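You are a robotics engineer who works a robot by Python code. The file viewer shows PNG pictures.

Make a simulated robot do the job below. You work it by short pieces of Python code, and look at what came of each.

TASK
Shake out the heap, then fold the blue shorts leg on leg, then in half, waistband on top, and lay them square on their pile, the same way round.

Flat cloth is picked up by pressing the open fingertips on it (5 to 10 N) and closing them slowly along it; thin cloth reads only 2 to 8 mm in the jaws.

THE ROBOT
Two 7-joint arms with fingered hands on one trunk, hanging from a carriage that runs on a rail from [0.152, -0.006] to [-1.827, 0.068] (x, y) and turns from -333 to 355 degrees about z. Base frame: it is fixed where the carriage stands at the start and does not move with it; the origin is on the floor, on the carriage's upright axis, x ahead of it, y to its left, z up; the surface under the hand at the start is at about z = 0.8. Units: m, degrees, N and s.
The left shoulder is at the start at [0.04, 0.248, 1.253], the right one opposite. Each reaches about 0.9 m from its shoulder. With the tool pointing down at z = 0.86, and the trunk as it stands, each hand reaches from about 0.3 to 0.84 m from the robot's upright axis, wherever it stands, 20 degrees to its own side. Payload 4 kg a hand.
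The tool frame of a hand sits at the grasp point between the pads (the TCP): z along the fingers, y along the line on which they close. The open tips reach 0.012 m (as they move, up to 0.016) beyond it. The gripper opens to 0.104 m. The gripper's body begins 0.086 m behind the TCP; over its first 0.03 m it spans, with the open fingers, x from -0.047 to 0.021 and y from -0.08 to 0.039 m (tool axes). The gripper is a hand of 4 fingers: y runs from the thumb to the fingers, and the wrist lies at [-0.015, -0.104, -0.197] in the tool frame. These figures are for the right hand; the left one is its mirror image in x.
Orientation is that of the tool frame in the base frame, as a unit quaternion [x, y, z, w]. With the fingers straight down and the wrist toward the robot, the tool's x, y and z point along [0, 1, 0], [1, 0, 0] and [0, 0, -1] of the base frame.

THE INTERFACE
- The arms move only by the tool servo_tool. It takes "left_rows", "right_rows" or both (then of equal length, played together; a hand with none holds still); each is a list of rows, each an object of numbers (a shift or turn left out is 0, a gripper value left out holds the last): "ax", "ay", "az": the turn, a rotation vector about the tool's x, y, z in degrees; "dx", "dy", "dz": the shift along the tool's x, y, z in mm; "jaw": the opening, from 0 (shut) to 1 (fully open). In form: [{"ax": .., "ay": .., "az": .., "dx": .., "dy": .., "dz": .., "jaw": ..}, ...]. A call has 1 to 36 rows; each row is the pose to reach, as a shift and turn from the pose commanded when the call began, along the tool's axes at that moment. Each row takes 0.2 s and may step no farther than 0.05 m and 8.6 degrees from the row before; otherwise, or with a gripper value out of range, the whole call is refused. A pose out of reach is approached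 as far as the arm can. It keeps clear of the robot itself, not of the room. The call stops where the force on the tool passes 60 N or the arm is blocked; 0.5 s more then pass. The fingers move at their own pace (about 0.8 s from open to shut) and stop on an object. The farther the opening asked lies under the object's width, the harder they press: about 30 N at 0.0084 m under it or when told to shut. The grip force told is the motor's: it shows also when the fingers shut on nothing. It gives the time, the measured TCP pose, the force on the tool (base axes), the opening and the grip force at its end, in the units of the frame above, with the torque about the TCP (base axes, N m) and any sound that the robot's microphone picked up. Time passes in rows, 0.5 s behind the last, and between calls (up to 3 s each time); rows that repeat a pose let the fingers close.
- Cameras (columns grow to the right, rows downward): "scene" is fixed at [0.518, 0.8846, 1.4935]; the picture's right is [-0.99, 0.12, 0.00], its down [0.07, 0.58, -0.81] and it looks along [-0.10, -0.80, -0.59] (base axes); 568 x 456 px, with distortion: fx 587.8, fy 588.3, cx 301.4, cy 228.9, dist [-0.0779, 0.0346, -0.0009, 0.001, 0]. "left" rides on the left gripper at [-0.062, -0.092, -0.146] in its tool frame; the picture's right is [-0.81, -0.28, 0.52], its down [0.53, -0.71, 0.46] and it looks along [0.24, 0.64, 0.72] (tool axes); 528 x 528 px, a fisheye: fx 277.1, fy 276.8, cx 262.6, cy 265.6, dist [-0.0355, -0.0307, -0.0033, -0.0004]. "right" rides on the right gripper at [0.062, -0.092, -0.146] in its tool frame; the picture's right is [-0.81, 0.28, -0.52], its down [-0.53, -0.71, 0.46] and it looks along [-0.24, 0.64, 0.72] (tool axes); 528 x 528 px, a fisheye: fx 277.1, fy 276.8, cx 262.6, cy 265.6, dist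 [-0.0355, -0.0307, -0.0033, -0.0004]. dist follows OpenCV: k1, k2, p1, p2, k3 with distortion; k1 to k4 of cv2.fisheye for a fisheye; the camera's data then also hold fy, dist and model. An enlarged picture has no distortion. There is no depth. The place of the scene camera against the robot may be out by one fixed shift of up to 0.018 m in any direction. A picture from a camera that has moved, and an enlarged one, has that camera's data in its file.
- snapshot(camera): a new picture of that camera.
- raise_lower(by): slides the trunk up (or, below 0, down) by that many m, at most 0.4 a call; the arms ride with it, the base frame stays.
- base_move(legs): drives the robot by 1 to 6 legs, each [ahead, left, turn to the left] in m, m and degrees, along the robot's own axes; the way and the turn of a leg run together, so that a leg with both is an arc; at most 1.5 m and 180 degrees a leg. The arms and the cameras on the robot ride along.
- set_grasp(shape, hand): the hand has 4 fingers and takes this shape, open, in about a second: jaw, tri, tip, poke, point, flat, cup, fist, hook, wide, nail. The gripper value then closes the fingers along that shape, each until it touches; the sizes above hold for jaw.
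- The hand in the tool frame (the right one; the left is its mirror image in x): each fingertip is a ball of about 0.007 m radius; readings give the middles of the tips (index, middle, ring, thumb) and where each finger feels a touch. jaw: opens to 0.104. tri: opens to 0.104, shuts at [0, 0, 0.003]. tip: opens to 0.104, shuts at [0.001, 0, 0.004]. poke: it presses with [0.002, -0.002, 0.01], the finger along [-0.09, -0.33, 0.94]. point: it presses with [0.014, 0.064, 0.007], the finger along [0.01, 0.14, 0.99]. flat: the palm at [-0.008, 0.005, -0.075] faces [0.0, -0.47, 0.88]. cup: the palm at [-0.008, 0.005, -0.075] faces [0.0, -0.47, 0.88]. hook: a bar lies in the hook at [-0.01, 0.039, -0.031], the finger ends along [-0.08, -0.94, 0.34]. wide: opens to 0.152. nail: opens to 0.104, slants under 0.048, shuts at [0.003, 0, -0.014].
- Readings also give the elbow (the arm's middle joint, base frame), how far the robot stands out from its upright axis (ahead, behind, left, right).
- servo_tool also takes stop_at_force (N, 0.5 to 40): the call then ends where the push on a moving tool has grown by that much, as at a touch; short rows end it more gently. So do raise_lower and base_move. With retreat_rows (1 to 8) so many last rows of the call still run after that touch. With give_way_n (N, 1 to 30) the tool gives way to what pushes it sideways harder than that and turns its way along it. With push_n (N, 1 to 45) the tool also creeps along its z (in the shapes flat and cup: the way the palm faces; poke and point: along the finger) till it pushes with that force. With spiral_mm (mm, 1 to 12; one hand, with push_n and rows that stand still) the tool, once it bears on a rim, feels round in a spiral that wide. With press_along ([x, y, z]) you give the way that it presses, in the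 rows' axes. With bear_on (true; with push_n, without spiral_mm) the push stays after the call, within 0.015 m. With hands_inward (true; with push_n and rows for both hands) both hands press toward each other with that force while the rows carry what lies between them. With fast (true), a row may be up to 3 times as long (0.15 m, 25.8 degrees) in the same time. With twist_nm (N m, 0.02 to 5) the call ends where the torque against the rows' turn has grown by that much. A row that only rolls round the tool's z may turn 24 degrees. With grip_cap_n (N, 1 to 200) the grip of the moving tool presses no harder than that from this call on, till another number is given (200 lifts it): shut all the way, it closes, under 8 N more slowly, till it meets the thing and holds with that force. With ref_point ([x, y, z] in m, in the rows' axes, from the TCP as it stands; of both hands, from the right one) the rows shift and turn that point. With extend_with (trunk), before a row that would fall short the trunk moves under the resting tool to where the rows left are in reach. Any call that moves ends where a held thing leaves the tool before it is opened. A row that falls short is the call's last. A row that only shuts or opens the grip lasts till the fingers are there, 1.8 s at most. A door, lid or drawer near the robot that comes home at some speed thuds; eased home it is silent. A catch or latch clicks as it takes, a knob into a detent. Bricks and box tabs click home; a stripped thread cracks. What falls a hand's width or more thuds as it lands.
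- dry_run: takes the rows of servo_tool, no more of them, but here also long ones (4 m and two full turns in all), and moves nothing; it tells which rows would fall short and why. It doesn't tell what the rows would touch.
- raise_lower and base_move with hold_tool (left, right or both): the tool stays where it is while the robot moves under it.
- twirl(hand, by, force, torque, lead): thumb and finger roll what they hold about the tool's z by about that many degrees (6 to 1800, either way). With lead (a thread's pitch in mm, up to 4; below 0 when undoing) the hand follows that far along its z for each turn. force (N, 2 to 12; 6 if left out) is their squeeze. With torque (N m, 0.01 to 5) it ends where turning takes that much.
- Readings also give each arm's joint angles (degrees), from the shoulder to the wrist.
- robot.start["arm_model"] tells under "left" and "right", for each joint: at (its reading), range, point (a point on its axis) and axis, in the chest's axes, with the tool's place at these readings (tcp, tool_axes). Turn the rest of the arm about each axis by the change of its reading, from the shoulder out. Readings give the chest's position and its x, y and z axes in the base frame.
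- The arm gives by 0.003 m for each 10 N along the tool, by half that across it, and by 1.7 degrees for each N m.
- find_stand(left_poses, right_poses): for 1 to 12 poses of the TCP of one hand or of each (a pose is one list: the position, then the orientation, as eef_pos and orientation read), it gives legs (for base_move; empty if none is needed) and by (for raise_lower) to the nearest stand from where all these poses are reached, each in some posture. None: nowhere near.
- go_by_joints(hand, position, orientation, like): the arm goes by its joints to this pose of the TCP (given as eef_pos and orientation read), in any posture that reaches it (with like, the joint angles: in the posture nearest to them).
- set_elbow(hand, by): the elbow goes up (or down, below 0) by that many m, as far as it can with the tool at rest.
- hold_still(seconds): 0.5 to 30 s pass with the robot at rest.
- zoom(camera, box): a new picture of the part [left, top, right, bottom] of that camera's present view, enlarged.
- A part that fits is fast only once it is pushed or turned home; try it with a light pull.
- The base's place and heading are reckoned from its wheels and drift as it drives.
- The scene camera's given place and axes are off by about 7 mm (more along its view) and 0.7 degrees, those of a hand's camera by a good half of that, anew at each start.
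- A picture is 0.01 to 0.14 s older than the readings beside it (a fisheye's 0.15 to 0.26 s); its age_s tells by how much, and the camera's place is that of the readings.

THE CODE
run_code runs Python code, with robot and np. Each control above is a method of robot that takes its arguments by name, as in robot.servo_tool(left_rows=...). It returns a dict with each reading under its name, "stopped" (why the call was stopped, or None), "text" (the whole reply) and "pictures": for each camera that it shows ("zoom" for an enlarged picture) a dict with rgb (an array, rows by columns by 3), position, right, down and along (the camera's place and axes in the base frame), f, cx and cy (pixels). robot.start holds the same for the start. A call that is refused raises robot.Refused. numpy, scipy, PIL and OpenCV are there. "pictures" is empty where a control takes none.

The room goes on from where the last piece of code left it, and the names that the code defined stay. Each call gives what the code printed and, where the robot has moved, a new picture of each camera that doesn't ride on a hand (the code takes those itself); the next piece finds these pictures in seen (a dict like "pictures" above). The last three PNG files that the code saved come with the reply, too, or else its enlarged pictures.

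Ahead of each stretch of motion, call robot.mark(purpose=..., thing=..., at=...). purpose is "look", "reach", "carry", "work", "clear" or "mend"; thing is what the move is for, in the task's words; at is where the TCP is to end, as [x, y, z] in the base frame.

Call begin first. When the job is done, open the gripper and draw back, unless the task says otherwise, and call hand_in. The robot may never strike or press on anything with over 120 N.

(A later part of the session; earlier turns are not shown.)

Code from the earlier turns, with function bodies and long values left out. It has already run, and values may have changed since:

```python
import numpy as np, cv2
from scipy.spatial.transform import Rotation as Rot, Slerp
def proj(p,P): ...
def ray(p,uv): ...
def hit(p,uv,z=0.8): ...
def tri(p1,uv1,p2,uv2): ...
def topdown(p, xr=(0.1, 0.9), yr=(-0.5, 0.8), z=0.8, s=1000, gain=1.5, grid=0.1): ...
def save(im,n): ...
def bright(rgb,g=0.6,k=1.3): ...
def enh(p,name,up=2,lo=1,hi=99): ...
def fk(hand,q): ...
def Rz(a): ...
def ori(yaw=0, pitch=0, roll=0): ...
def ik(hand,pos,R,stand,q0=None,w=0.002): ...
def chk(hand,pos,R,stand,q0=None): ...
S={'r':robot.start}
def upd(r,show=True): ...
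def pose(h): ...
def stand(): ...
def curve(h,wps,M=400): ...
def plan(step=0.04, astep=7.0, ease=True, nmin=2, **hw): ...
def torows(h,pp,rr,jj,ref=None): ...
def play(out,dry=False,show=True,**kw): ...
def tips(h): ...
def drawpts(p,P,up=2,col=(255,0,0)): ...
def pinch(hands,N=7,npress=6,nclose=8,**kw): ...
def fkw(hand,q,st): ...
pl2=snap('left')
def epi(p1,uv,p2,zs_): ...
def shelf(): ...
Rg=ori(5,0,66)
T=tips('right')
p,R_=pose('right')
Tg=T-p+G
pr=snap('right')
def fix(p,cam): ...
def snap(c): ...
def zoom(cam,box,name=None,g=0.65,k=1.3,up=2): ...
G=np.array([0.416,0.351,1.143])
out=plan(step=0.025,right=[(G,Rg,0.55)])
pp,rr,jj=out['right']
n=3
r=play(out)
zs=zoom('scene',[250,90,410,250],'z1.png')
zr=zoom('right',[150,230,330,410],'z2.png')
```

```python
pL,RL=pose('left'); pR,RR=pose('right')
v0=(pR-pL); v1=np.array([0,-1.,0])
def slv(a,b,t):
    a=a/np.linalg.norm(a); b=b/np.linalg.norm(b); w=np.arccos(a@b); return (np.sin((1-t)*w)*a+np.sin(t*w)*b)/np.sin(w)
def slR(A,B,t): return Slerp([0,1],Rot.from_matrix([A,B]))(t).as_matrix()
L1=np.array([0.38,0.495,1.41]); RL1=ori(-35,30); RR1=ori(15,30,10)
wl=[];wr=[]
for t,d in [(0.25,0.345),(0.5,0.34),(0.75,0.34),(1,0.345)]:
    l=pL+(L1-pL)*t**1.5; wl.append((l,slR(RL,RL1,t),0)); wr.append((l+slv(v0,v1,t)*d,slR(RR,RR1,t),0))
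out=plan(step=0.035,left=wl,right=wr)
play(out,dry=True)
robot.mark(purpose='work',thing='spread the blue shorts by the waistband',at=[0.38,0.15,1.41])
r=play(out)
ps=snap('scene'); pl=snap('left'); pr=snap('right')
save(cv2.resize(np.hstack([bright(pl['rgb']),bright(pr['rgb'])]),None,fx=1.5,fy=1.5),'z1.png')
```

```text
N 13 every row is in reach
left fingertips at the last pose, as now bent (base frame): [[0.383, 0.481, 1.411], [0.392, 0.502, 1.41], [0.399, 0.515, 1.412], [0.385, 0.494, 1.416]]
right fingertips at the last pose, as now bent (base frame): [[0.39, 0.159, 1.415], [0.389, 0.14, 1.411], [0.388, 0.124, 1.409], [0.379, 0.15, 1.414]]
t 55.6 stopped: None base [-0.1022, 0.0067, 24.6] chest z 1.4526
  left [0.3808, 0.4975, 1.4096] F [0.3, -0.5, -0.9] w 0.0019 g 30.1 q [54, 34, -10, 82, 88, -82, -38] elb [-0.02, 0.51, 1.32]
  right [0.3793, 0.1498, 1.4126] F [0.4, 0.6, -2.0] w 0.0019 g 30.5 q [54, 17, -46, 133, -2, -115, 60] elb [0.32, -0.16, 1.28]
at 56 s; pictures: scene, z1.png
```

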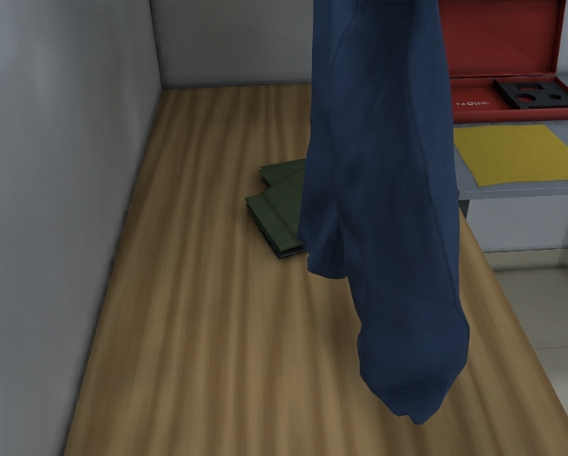

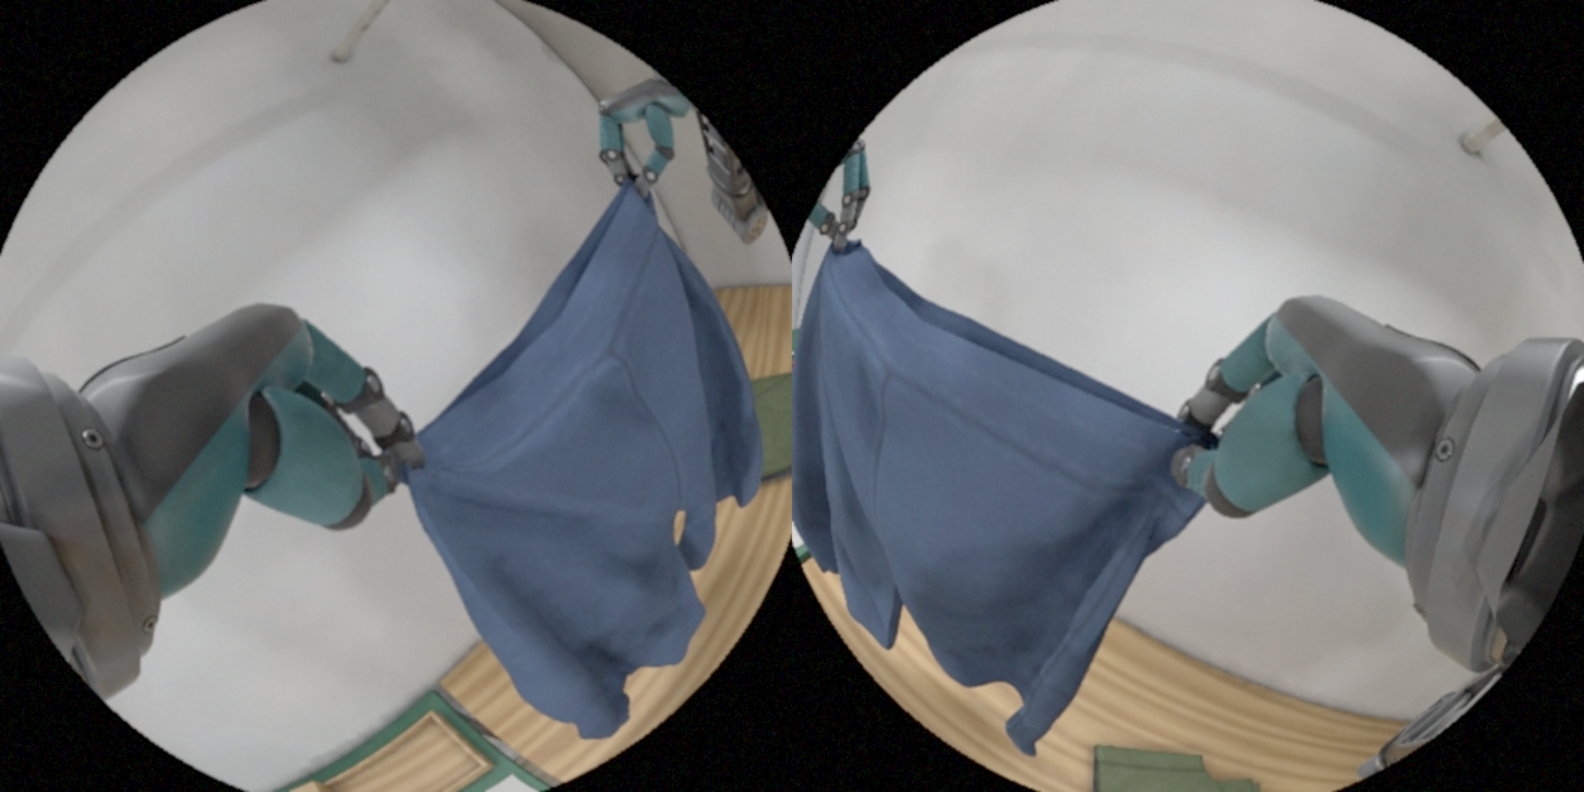

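```python
print('bracket foot',tri(pl,(340/1.5,57/1.5),pr,(1472/1.5-528,145/1.5)))
print('bracket',tri(pl2,(146,124),pl,(340/1.5,57/1.5)))
D=ray(pl2,[(193,58),(264,43)]); 
for d in D:
    t=(0.0-pl2['position'][1])/d[1]; print(pl2['position']+t*d)
print('hem L',tri(pl,(600/1.5,737/1.5),ps,(418,424)),'hem R',tri(pr,(1033/1.5-528,752/1.5),ps,(308,270)))
ql=S['r']['left_joint angles']; qr=S['r']['right_joint angles']
for cz in [1.45,1.33,1.28]:
  for bx in [-0.1]:
    st=(bx,24.6,cz); print(st)
    for x,z,pt in [(0.42,1.42,55),(0.42,1.52,55),(0.68,1.38,55),(0.4,1.08,45),(0.13,0.83,30)]:
        chk('left',[x,0.497,z],ori(-20,pt),st,ql); chk('right',[x,0.143,z],ori(15,pt),st,qr)
```

```text
bracket foot (array([ 0.77533432, -0.01638642,  1.87657411]), np.float64(0.011064550534094659))
bracket (array([0.7054406 , 0.05799334, 1.82153528]), np.float64(0.0034303595940278755))
[0.51851967 0.         1.86607659]
[0.37296761 0.         1.76716472]
hem L (array([0.34854375, 0.54298368, 0.99067288]), np.float64(0.006298048998797475)) hem R (array([0.39001393, 0.11320723, 0.83464156]), np.float64(0.03512561687110733))
(-0.1, 24.6, 1.45)
left [0.42 0.5  1.42] err 0.000 0.0 [ 39  30  -3  92  87 -51 -39] elbow [-0.05  0.47  1.25]
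right [0.42 0.14 1.42] err 0.000 0.0 [ 34  14 -44 133 -37 -88  42] elbow [ 0.24 -0.18  1.2 ]
left [0.42 0.5  1.52] err 0.000 0.0 [ 52  34  -9  90  86 -54 -29] elbow [-0.03  0.5   1.31]
right [0.42 0.14 1.52] err 0.000 0.0 [ 46   3 -36 131 -32 -94  28] elbow [ 0.27 -0.1   1.24]
left [0.68 0.5  1.38] err 0.031 6.9 [ 81   4 -18  10 110 -38 -92] elbow [0.12 0.39 1.43]
right [0.68 0.14 1.38] err 0.000 0.0 [ 50  26 -41  92 -21 -54  60] elbow [ 0.32 -0.22  1.28]
left [0.4  0.5  1.08] err 0.000 0.0 [ 19  18   1  71  95 -52 -82] elbow [-0.09  0.39  1.17]
right [0.4  0.14 1.08] err 0.000 0.0 [ 12  25 -60 109 -57 -72  84] elbow [ 0.16 -0.28  1.16]
left [0.13 0.5  0.83] err 0.000 0.0 [  -8   19   15   61  101  -62 -112] elbow [-0.22  0.35  1.14]
right [0.13 0.14 0.83] err 0.000 0.0 [ -9   5 -71  72 -79 -75 112] elbow [ 0.   -0.22  1.13]
(-0.1, 24.6, 1.33)
left [0.42 0.5  1.42] err 0.000 0.0 [ 55  34 -10  89  86 -54 -27] elbow [-0.02  0.51  1.2 ]
right [0.42 0.14 1.42] err 0.000 0.0 [ 50   2 -35 129 -30 -97  27] elbow [ 0.28 -0.09  1.14]
left [0.42 0.5  1.52] err 0.000 0.0 [ 73  35 -17  80  87 -58 -21] elbow [0.   0.52 1.28]
right [0.42 0.14 1.52] err 0.000 0.0 [  71    3  -33  120  -18 -105   28] elbow [ 0.33 -0.07  1.25]
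left [0.68 0.5  1.38] err 0.032 7.3 [ 91   4 -28  10 111 -37 -79] elbow [0.12 0.39 1.36]
right [0.68 0.14 1.38] err 0.000 0.0 [ 67  28 -45  91  -7 -62  54] elbow [ 0.35 -0.21  1.23]
left [0.4  0.5  1.08] err 0.000 0.0 [ 21  26  -2  86  89 -51 -60] elbow [-0.1   0.43  1.07]
right [0.4  0.14 1.08] err 0.000 0.0 [ 12  21 -51 125 -49 -76  63] elbow [ 0.16 -0.26  1.03]
left [0.13 0.5  0.83] err 0.000 0.0 [-21  28  14  91 103 -55 -91] elbow [-0.3   0.36  1.06]
right [0.13 0.14 0.83] err 0.000 0.0 [-18  10 -66  99 -81 -76  91] elbow [-0.03 -0.27  1.02]
(-0.1, 24.6, 1.28)
left [0.42 0.5  1.42] err 0.000 0.0 [ 64  35 -13  85  86 -56 -24] elbow [-0.01  0.52  1.19]
right [0.42 0.14 1.42] err 0.000 0.0 [  60    1  -33  125  -25 -101   26] elbow [ 0.3  -0.07  1.14]
left [0.42 0.5  1.52] err 0.000 0.0 [ 82  34 -21  73  87 -60 -20] elbow [0.01 0.52 1.27]
right [0.42 0.14 1.52] err 0.000 0.0 [  99   24  -52  114   14 -106   55] elbow [ 0.36 -0.18  1.35]
left [0.68 0.5  1.38] err 0.037 8.2 [ 94   3 -18  10  98 -38 -73] elbow [0.12 0.39 1.33]
right [0.68 0.14 1.38] err 0.000 0.0 [ 73  27 -45  89  -2 -63  51] elbow [ 0.36 -0.2   1.21]
left [0.4  0.5  1.08] err 0.000 0.0 [ 24  29  -3  90  87 -51 -52] elbow [-0.1   0.45  1.03]
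right [0.4  0.14 1.08] err 0.000 0.0 [ 16  19 -48 129 -45 -80  55] elbow [ 0.17 -0.24  0.98]
left [0.13 0.5  0.83] err 0.000 0.0 [-24  28  19 100  99 -57 -82] elbow [-0.31  0.36  1.01]
right [0.13 0.14 0.83] err 0.000 0.0 [-19  10 -67 108 -80 -78  83] elbow [-0.04 -0.27  0.97]
at 56 s; pictures: none, as the robot has not moved
```

```python
RLs=ori(-20,52); RRs=ori(12,55)
yl,yr=0.496,0.144
robot.mark(purpose='work',thing='shake out the blue shorts',at=[0.43,yl,1.42])
out=plan(left=[([0.43,yl,1.42],RLs,0)],right=[([0.43,yr,1.42],RRs,0)])
seq=[]
for k in range(3):
    seq+=[(0.455,1.52),(0.455,1.52),(0.42,1.41),(0.42,1.41)]
seq+=[(0.43,1.42)]
for h,y,R_ in [('left',yl,RLs),('right',yr,RRs)]:
    pp,rr,jj=out[h]
    out[h]=(np.vstack([pp,[[x,y,z] for x,z in seq]]),Rot.concatenate([rr]+[Rot.from_matrix(R_)]*len(seq)),np.r_[jj,np.zeros(len(seq))])
play(out,dry=True)
r=play(out,fast=True)
ps=snap('scene'); pl=snap('left'); pr=snap('right')
save(cv2.resize(np.hstack([bright(pl['rgb']),bright(pr['rgb'])]),None,fx=1.5,fy=1.5),'z1.png')
```

```text
N 19 every row is in reach
left fingertips at the last pose, as now bent (base frame): [[0.434, 0.481, 1.425], [0.438, 0.503, 1.423], [0.441, 0.518, 1.423], [0.432, 0.494, 1.427]]
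right fingertips at the last pose, as now bent (base frame): [[0.44, 0.153, 1.428], [0.439, 0.132, 1.424], [0.436, 0.118, 1.421], [0.43, 0.145, 1.422]]
t 60.3 stopped: None base [-0.1022, 0.0067, 24.6] chest z 1.4523
  left [0.4318, 0.4923, 1.4177] F [0.1, -0.2, -1.3] w 0.0016 g 30.1 q [41, 24, 0, 90, 80, -58, -38] elb [-0.02, 0.46, 1.25]
  right [0.4308, 0.1438, 1.4213] F [-0.6, 0.4, -1.0] w 0.0012 g 29.1 q [56, 28, -61, 131, -25, -101, 62] elb [0.32, -0.22, 1.3]
at 60 s; pictures: scene, z1.png
```

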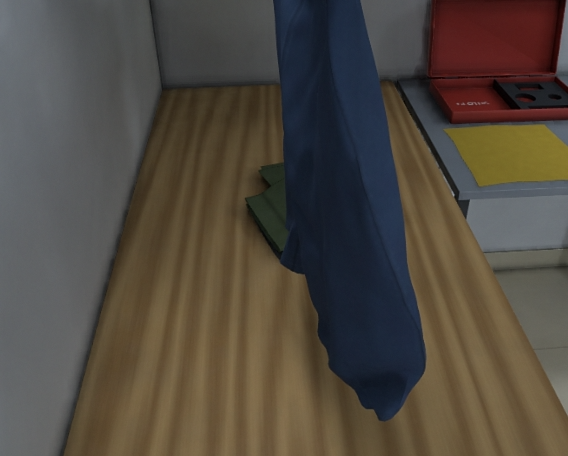

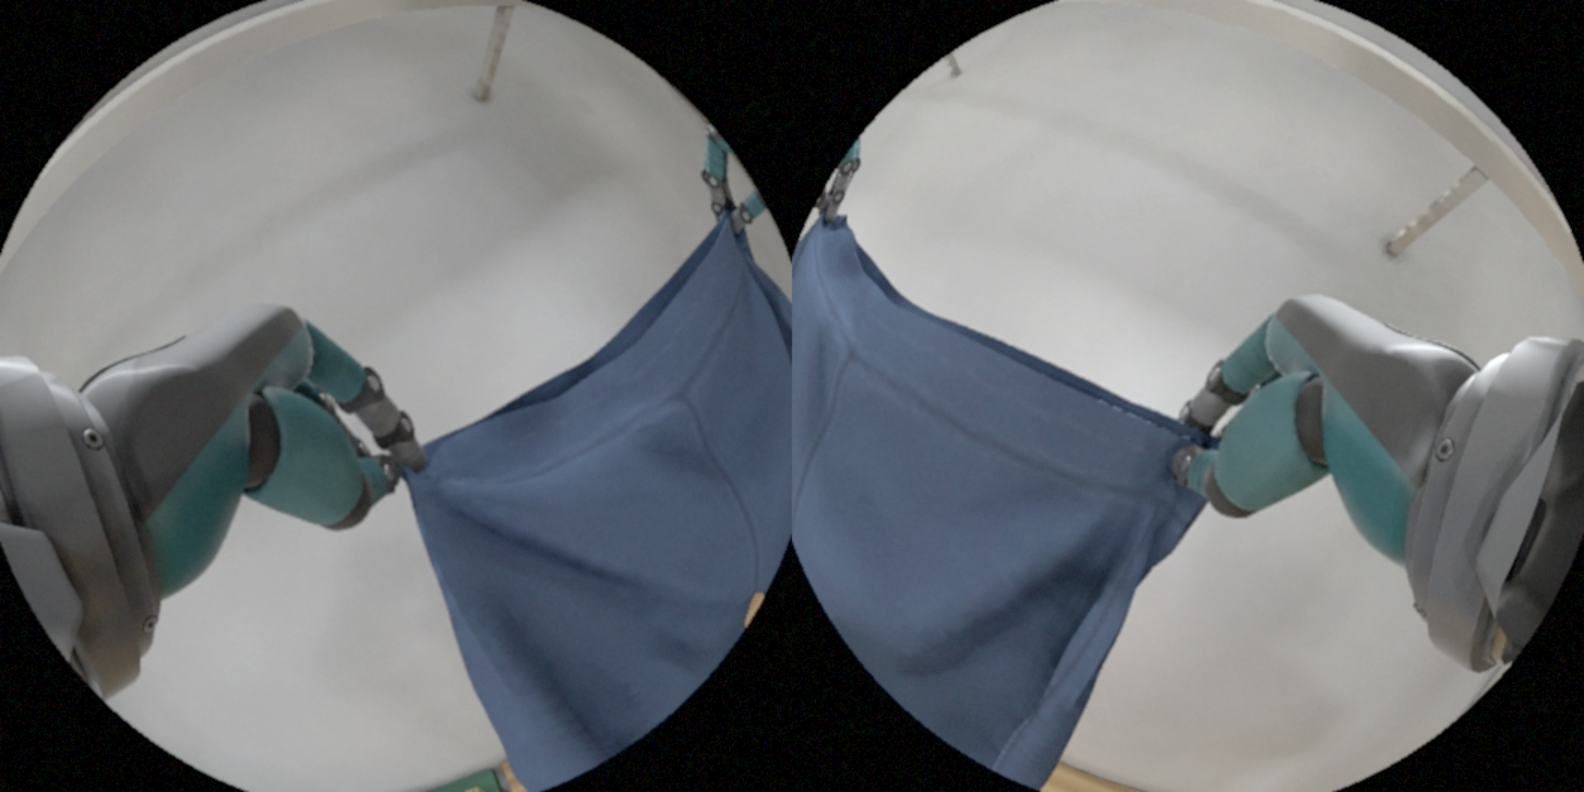

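```python
zl=zoom('left',[300,330,528,528],'z1.png')
zr=zoom('right',[0,330,228,528],'z2.png')
zs=zoom('scene',[240,200,470,440],'z3.png')
```

```text
at 65 s; pictures: z1.png, z2.png, z3.png
```

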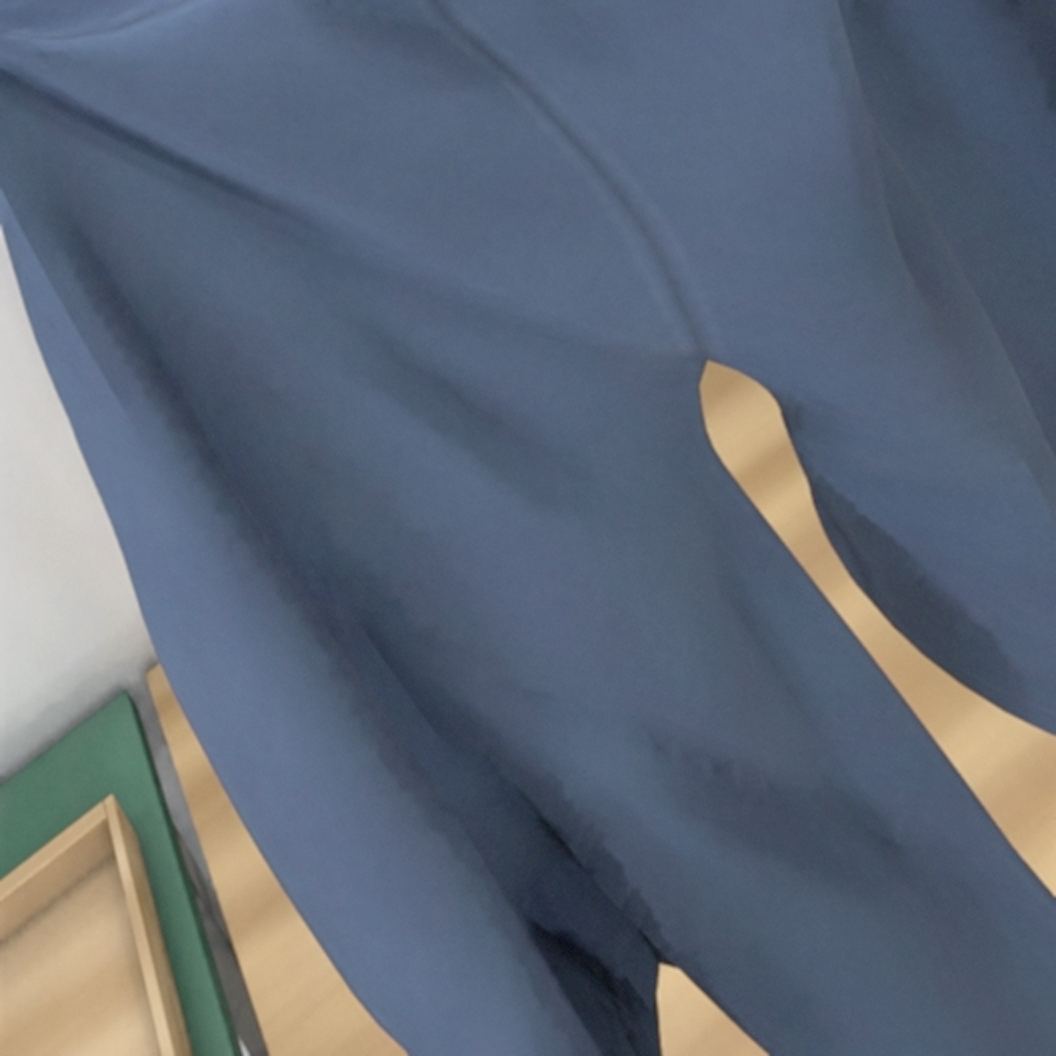

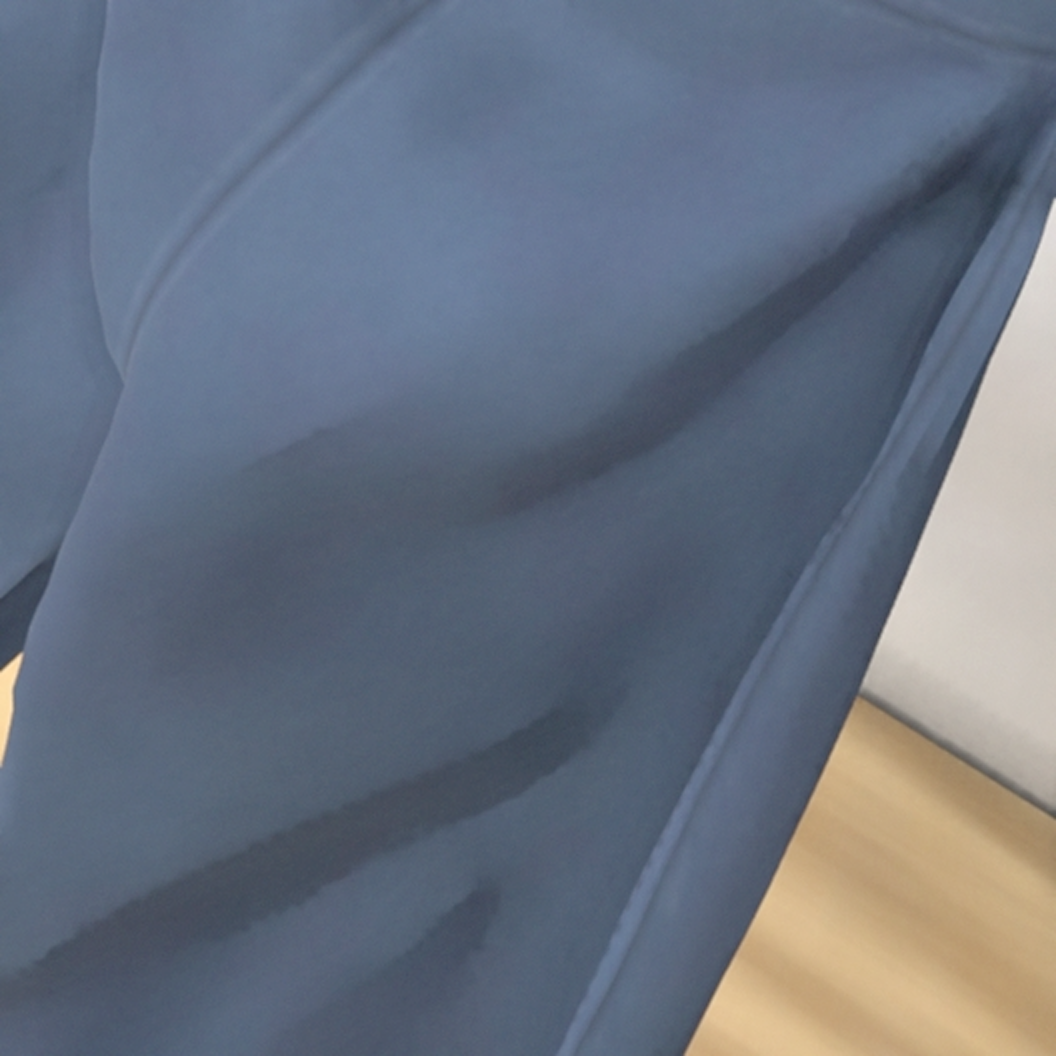

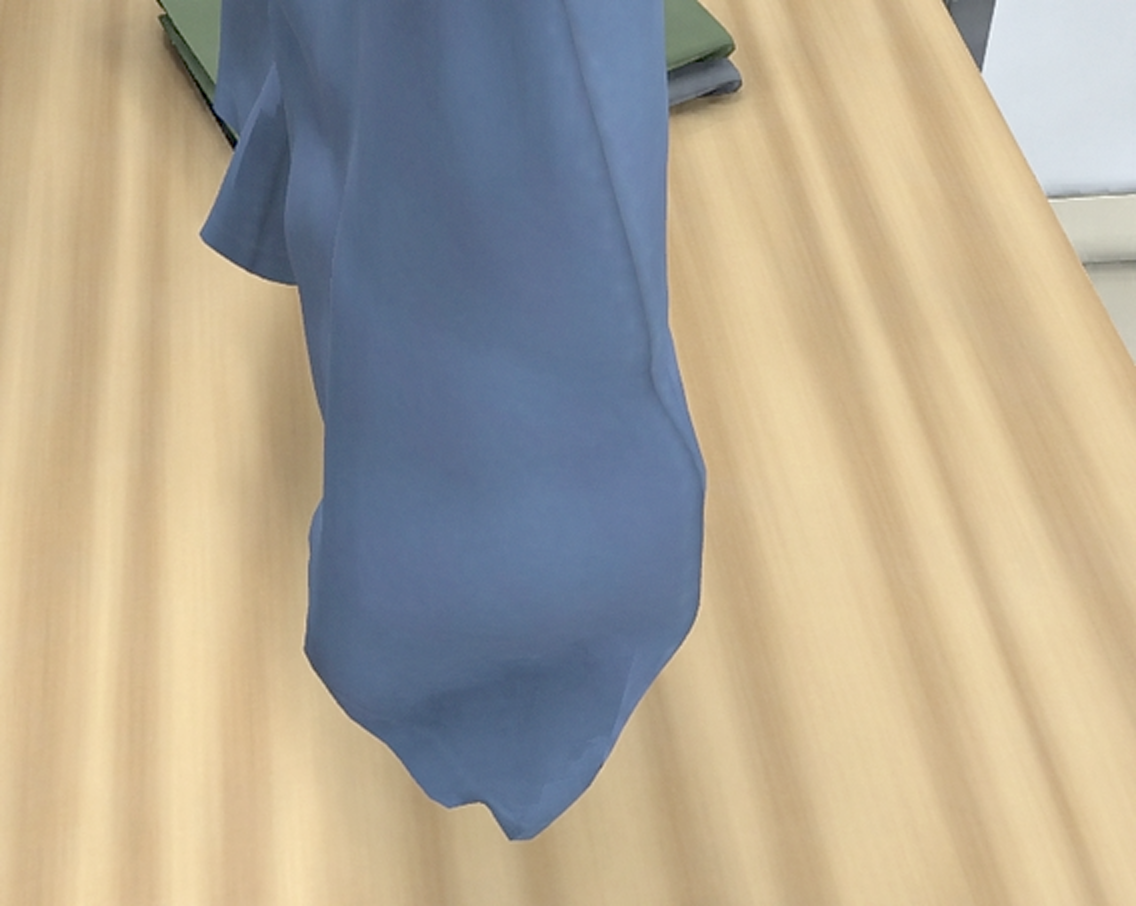

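```python
yl,yr=0.497,0.143
W=[(0.58,1.39,(0,58),(12,58)),(0.675,1.335,(8,60),(12,58))]
out=plan(step=0.03,left=[([x,yl,z],ori(*a),0) for x,z,a,b in W],right=[([x,yr,z],ori(*b),0) for x,z,a,b in W])
play(out,dry=True)
st=stand()
for x,z,a,b in [(0.675,1.335,(8,60),(12,58)),(0.58,1.25,(0,55),(12,55)),(0.33,1.02,(-15,45),(12,45)),(0.12,0.835,(-22,30),(10,30))]:
    chk('left',[x,yl,z],ori(*a),st,S['r']['left_joint angles']); chk('right',[x,yr,z],ori(*b),st,S['r']['right_joint angles'])
W2=W+[(0.58,1.25,(0,55),(12,55)),(0.33,1.02,(-15,45),(12,45)),(0.19,0.88,(-20,35),(10,35)),(0.12,0.835,(-22,30),(10,30))]
o2=plan(step=0.04,left=[([x,yl,z],ori(*a),0) for x,z,a,b in W2],right=[([x,yr,z],ori(*b),0) for x,z,a,b in W2])
play(o2,dry=True)
```

```text
N 11 every row is in reach
left fingertips at the last pose, as now bent (base frame): [[0.682, 0.489, 1.343], [0.675, 0.51, 1.341], [0.671, 0.525, 1.34], [0.674, 0.5, 1.345]]
right fingertips at the last pose, as now bent (base frame): [[0.683, 0.153, 1.341], [0.682, 0.132, 1.336], [0.68, 0.117, 1.335], [0.674, 0.145, 1.335]]
left [0.68 0.5  1.34] err 0.000 0.0 [  67   -5    3   25  103  -14 -106] elbow [0.12 0.35 1.36]
right [0.68 0.14 1.34] err 0.000 0.0 [ 51  30 -52  90 -31 -57  77] elbow [ 0.32 -0.23  1.28]
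left [0.58 0.5  1.25] err 0.000 0.0 [ 45  16 -23  60  90 -15 -61] elbow [0.02 0.42 1.25]
right [0.58 0.14 1.25] err 0.000 0.0 [ 37  30 -53 103 -40 -66  79] elbow [ 0.27 -0.25  1.23]
left [0.33 0.5  1.02] err 0.000 0.0 [  6  16   8  76  98 -51 -90] elbow [-0.15  0.36  1.15]
right [0.33 0.14 1.02] err 0.000 0.0 [  1  18 -59 102 -73 -72  91] elbow [ 0.09 -0.26  1.14]
left [0.12 0.5  0.84] err 0.000 0.0 [  -7   18   18   61   97  -66 -112] elbow [-0.22  0.34  1.14]
right [0.12 0.14 0.84] err 0.000 0.0 [-11   1 -68  69 -81 -78 113] elbow [-0.02 -0.21  1.13]
N 28 every row is in reach
left fingertips at the last pose, as now bent (base frame): [[0.123, 0.485, 0.838], [0.127, 0.507, 0.839], [0.13, 0.522, 0.839], [0.123, 0.498, 0.843]]
right fingertips at the last pose, as now bent (base frame): [[0.13, 0.15, 0.837], [0.126, 0.129, 0.835], [0.124, 0.115, 0.835], [0.118, 0.142, 0.836]]
at 66 s; pictures: scene
```

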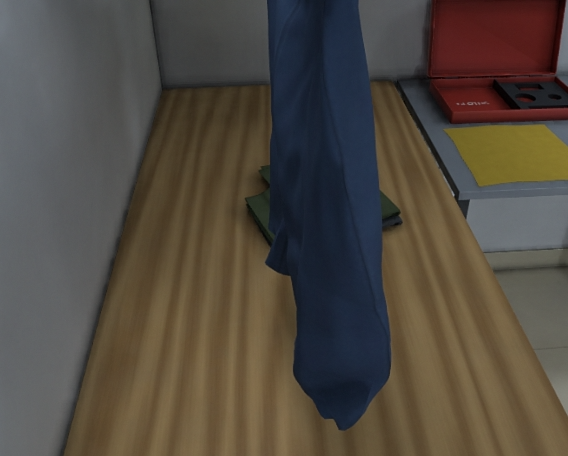

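```python
robot.mark(purpose='work',thing='lay the blue shorts out flat',at=[0.12,yl,0.835])
r=play(o2)
ps=snap('scene'); pl=snap('left'); pr=snap('right')
save(cv2.resize(np.hstack([bright(pl['rgb']),bright(pr['rgb'])]),None,fx=1.5,fy=1.5),'z1.png')
kw=dict(xr=(0.05,0.8),yr=(-0.05,0.7),z=0.808,s=700,grid=0.1)
save(np.hstack([topdown(ps,gain=2,**kw),topdown(pl,gain=1.6,**kw),topdown(pr,gain=1.6,**kw)]),'z2.png')
```

```text
t 72.8 stopped: None base [-0.1022, 0.0067, 24.6] chest z 1.4529
  left [0.1174, 0.499, 0.8374] F [0.8, -1.9, 0.1] w 0.0014 g 30.1 q [-10, 29, 2, 62, 117, -57, -115] elb [-0.25, 0.38, 1.17]
  right [0.1182, 0.1394, 0.8334] F [0.2, 1.0, -0.2] w 0.0012 g 30.5 q [3, 4, -89, 69, -61, -91, 118] elb [0.05, -0.19, 1.13]
at 73 s; pictures: scene, z1.png, z2.png
```

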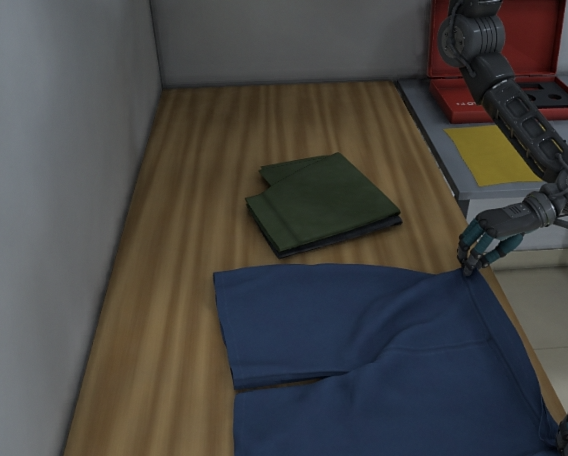

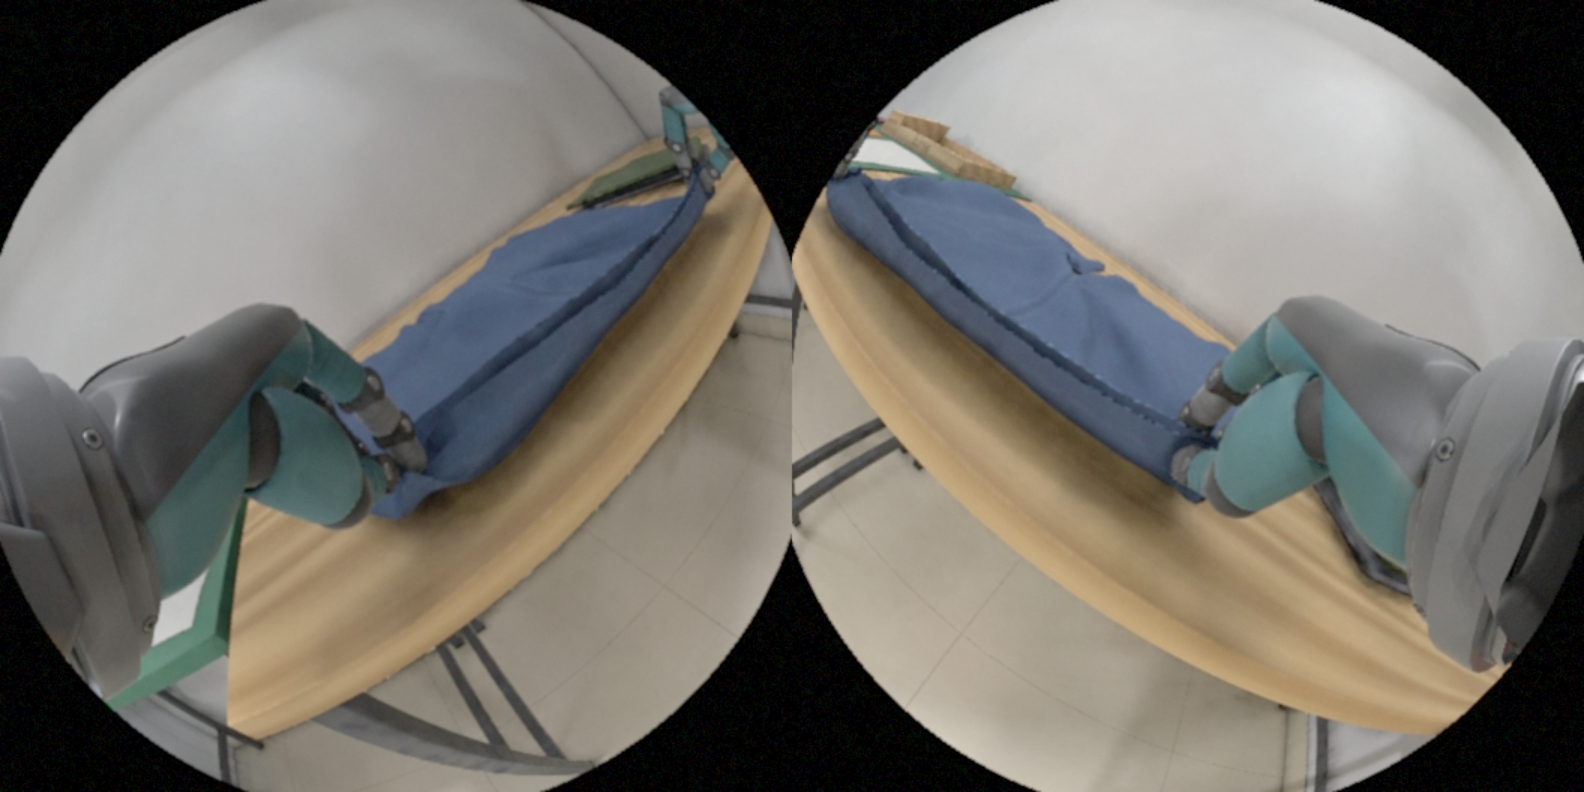

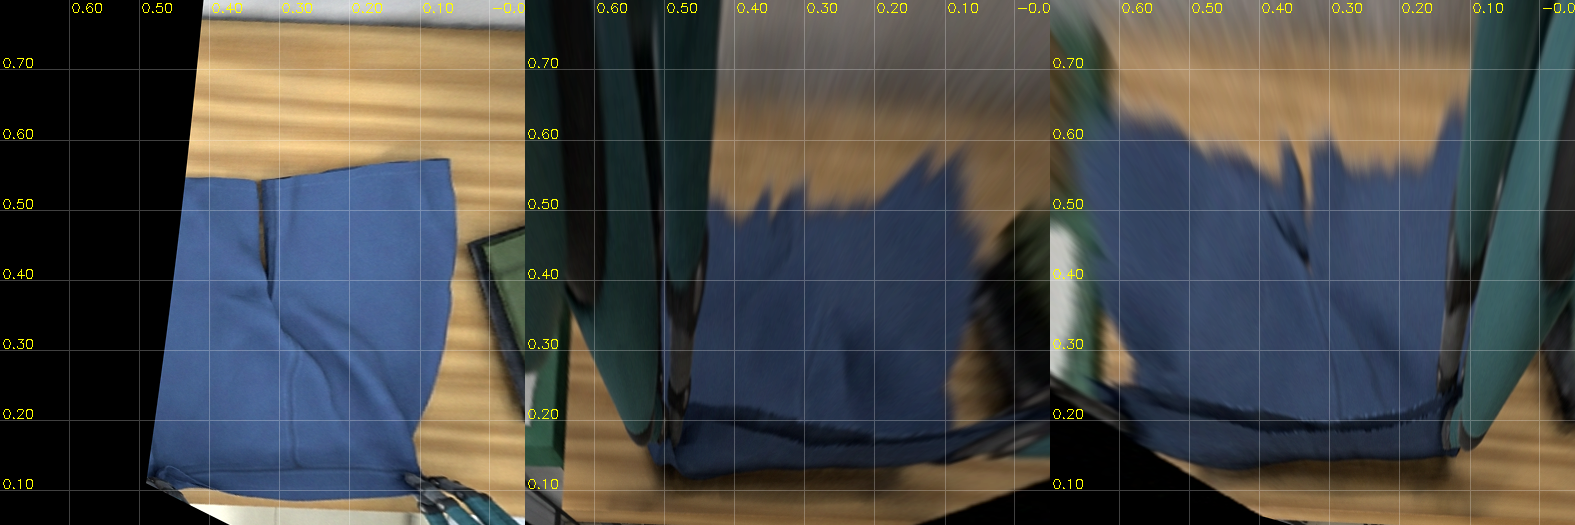

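```python
zs=zoom('scene',[200,230,568,456],'z1.png')
zr=zoom('right',[20,100,300,340],'z2.png')
zl=zoom('left',[200,200,400,400],'z3.png')
```

```text
at 73 s; pictures: z1.png, z2.png, z3.png
```

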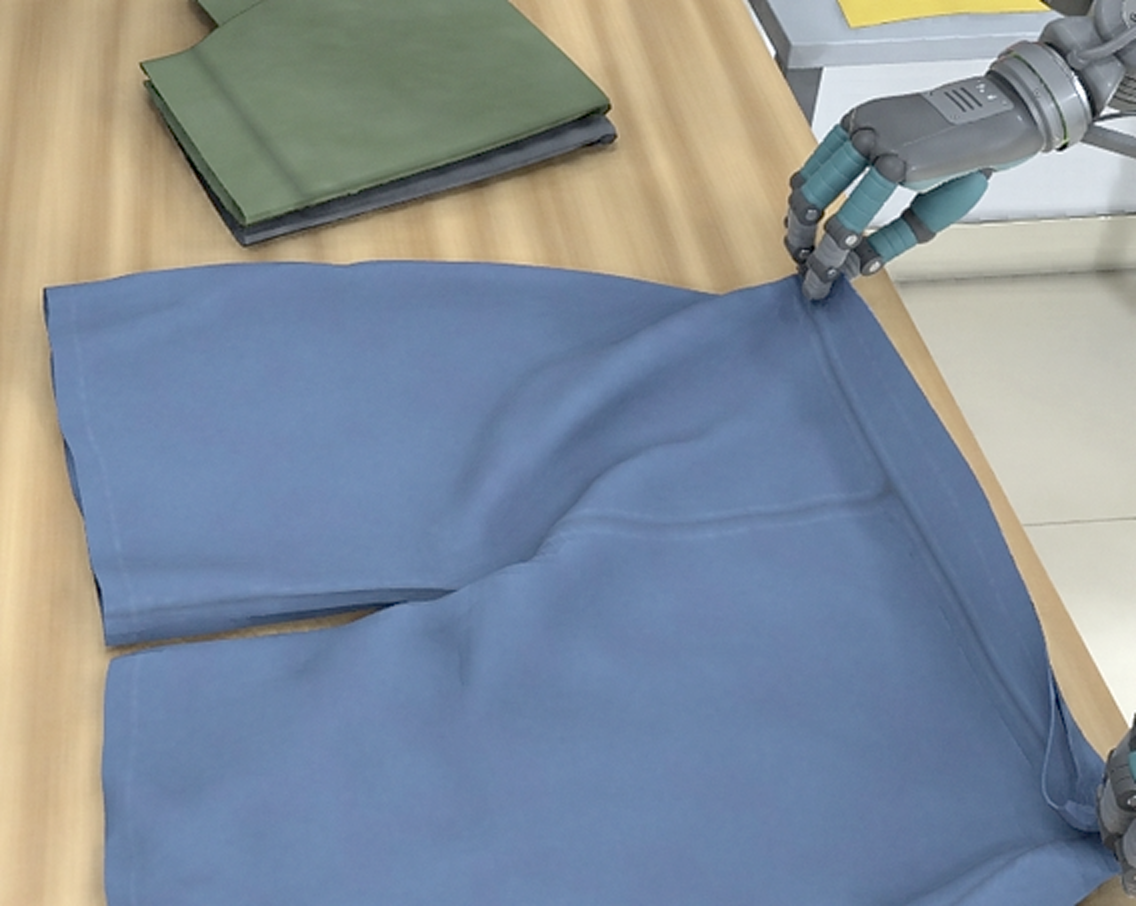

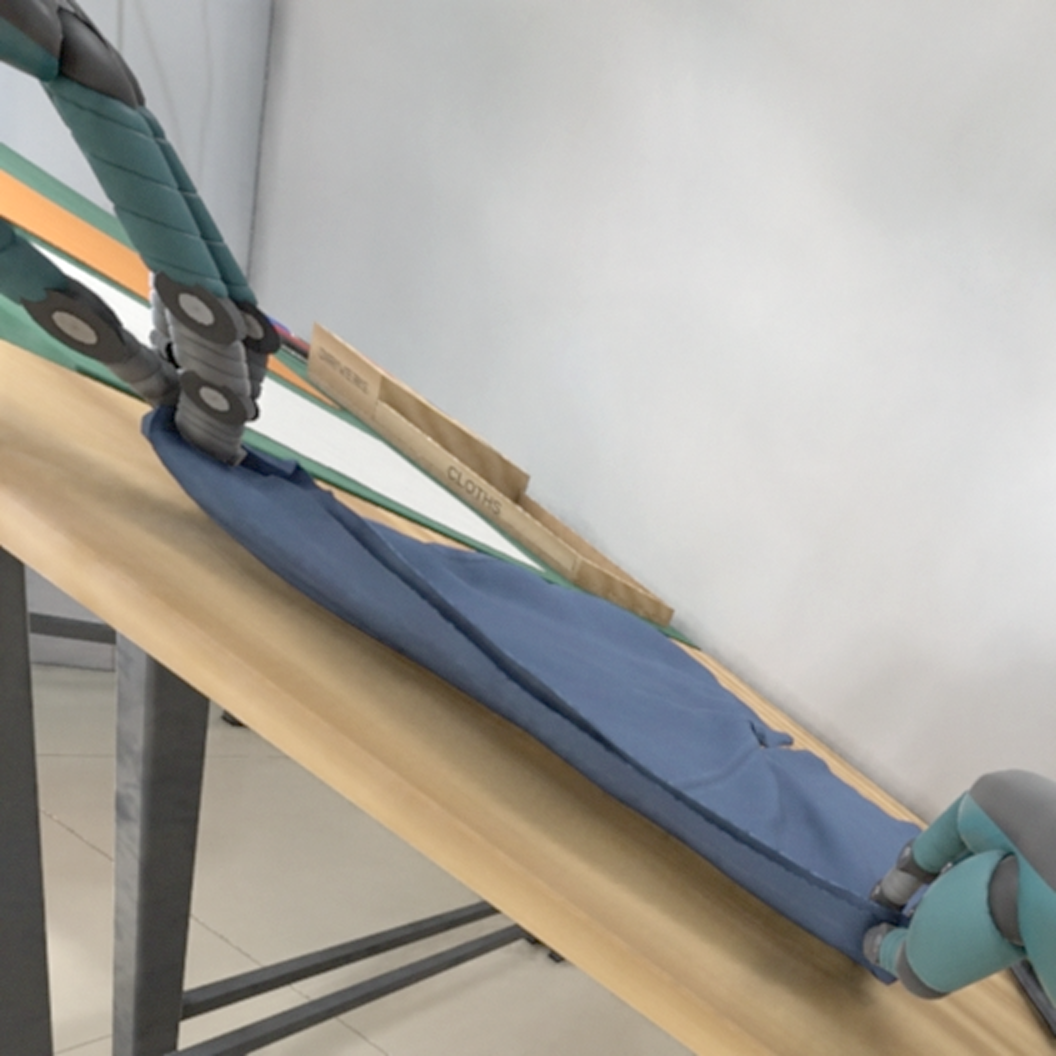

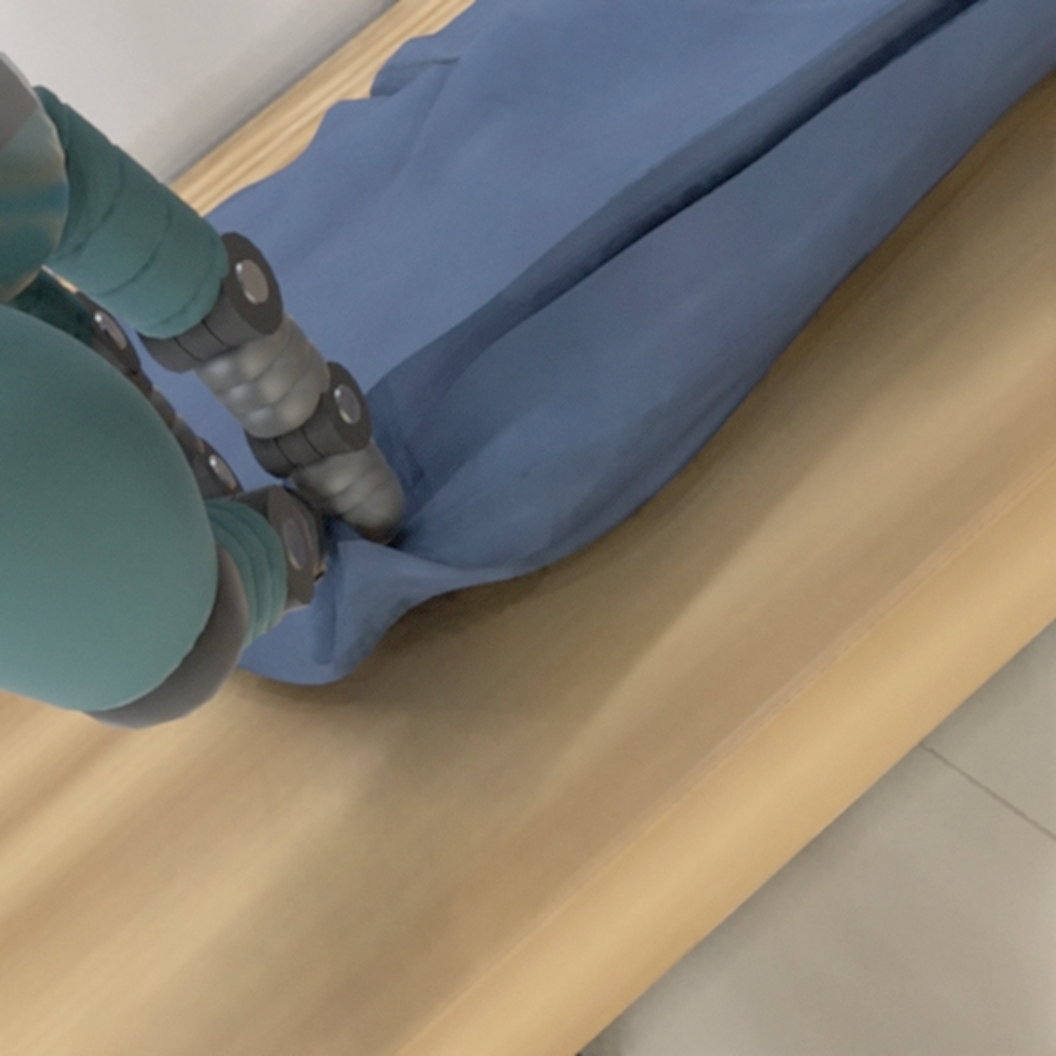

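```python
robot.mark(purpose='work',thing='lay the blue shorts out flat',at=[0.108,0.5,0.823])
out=plan(step=0.02,left=[([0.108,0.502,0.823],ori(-22,30),0),([0.108,0.502,0.824],ori(-22,30),0.3),([0.106,0.503,0.826],ori(-22,30),0.4)],
         right=[([0.108,0.138,0.823],ori(10,30),0),([0.108,0.138,0.824],ori(10,30),0.3),([0.106,0.138,0.826],ori(10,30),0.4)])
r=play(out)
robot.mark(purpose='clear',thing='blue shorts',at=[0.10,0.50,1.0])
out=plan(step=0.03,left=[([0.075,0.51,0.86],ori(-22,28),0.45),([0.10,0.50,1.02],ori(-15,10),0.45)],
         right=[([0.068,0.134,0.85],ori(10,28),0.45),([0.20,0.16,1.05],ori(35,10),0.45)])
play(out,dry=True)
r=play(out)
ps=snap('scene'); pl=snap('left'); pr=snap('right')
save(cv2.resize(np.hstack([bright(pl['rgb']),bright(pr['rgb'])]),None,fx=1.5,fy=1.5),'z1.png')
kw=dict(xr=(0.05,0.8),yr=(-0.05,0.7),z=0.808,s=700,grid=0.1)
save(np.hstack([topdown(ps,gain=2,**kw),topdown(pl,gain=1.6,**kw),topdown(pr,gain=1.6,**kw)]),'z2.png')
zs=zoom('scene',[200,230,568,456],'z3.png')
```

```text
t 75.0 stopped: None base [-0.1022, 0.0067, 24.6] chest z 1.4529
  left [0.1055, 0.5033, 0.8268] F [0.4, 0.7, 2.7] w 0.0421 g 0.0 q [-9, 28, 3, 58, 117, -59, -118] elb [-0.24, 0.38, 1.17]
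  right [0.1052, 0.1397, 0.8262] F [0.2, -0.5, 0.0] w 0.0409 g 0.1 q [2, 2, -90, 66, -62, -91, 119] elb [0.04, -0.18, 1.13]
  > left_touch: [-, -, -, [-0.0034, -0.0326, 0.0125]]
N 14 every row is in reach
left fingertips at the last pose, as now bent (base frame): [[0.126, 0.486, 1.02], [0.13, 0.502, 1.02], [0.134, 0.518, 1.024], [0.073, 0.506, 1.011]]
right fingertips at the last pose, as now bent (base frame): [[0.22, 0.182, 1.052], [0.229, 0.168, 1.052], [0.238, 0.154, 1.056], [0.177, 0.144, 1.043]]
t 78.3 stopped: None base [-0.1022, 0.0067, 24.6] chest z 1.4523
  left [0.0986, 0.499, 1.0189] F [-0.1, 0.3, 0.0] w 0.0469 g 0.1 q [-42, 66, 10, 114, 92, -27, -45] elb [-0.35, 0.49, 1.34]
  right [0.1996, 0.1596, 1.049] F [-0.7, -0.2, 0.6] w 0.0459 g 0.0 q [18, 26, -75, 126, -19, -87, 67] elb [0.18, -0.27, 1.16]
at 78 s; pictures: scene, z1.png, z2.png, z3.png
```

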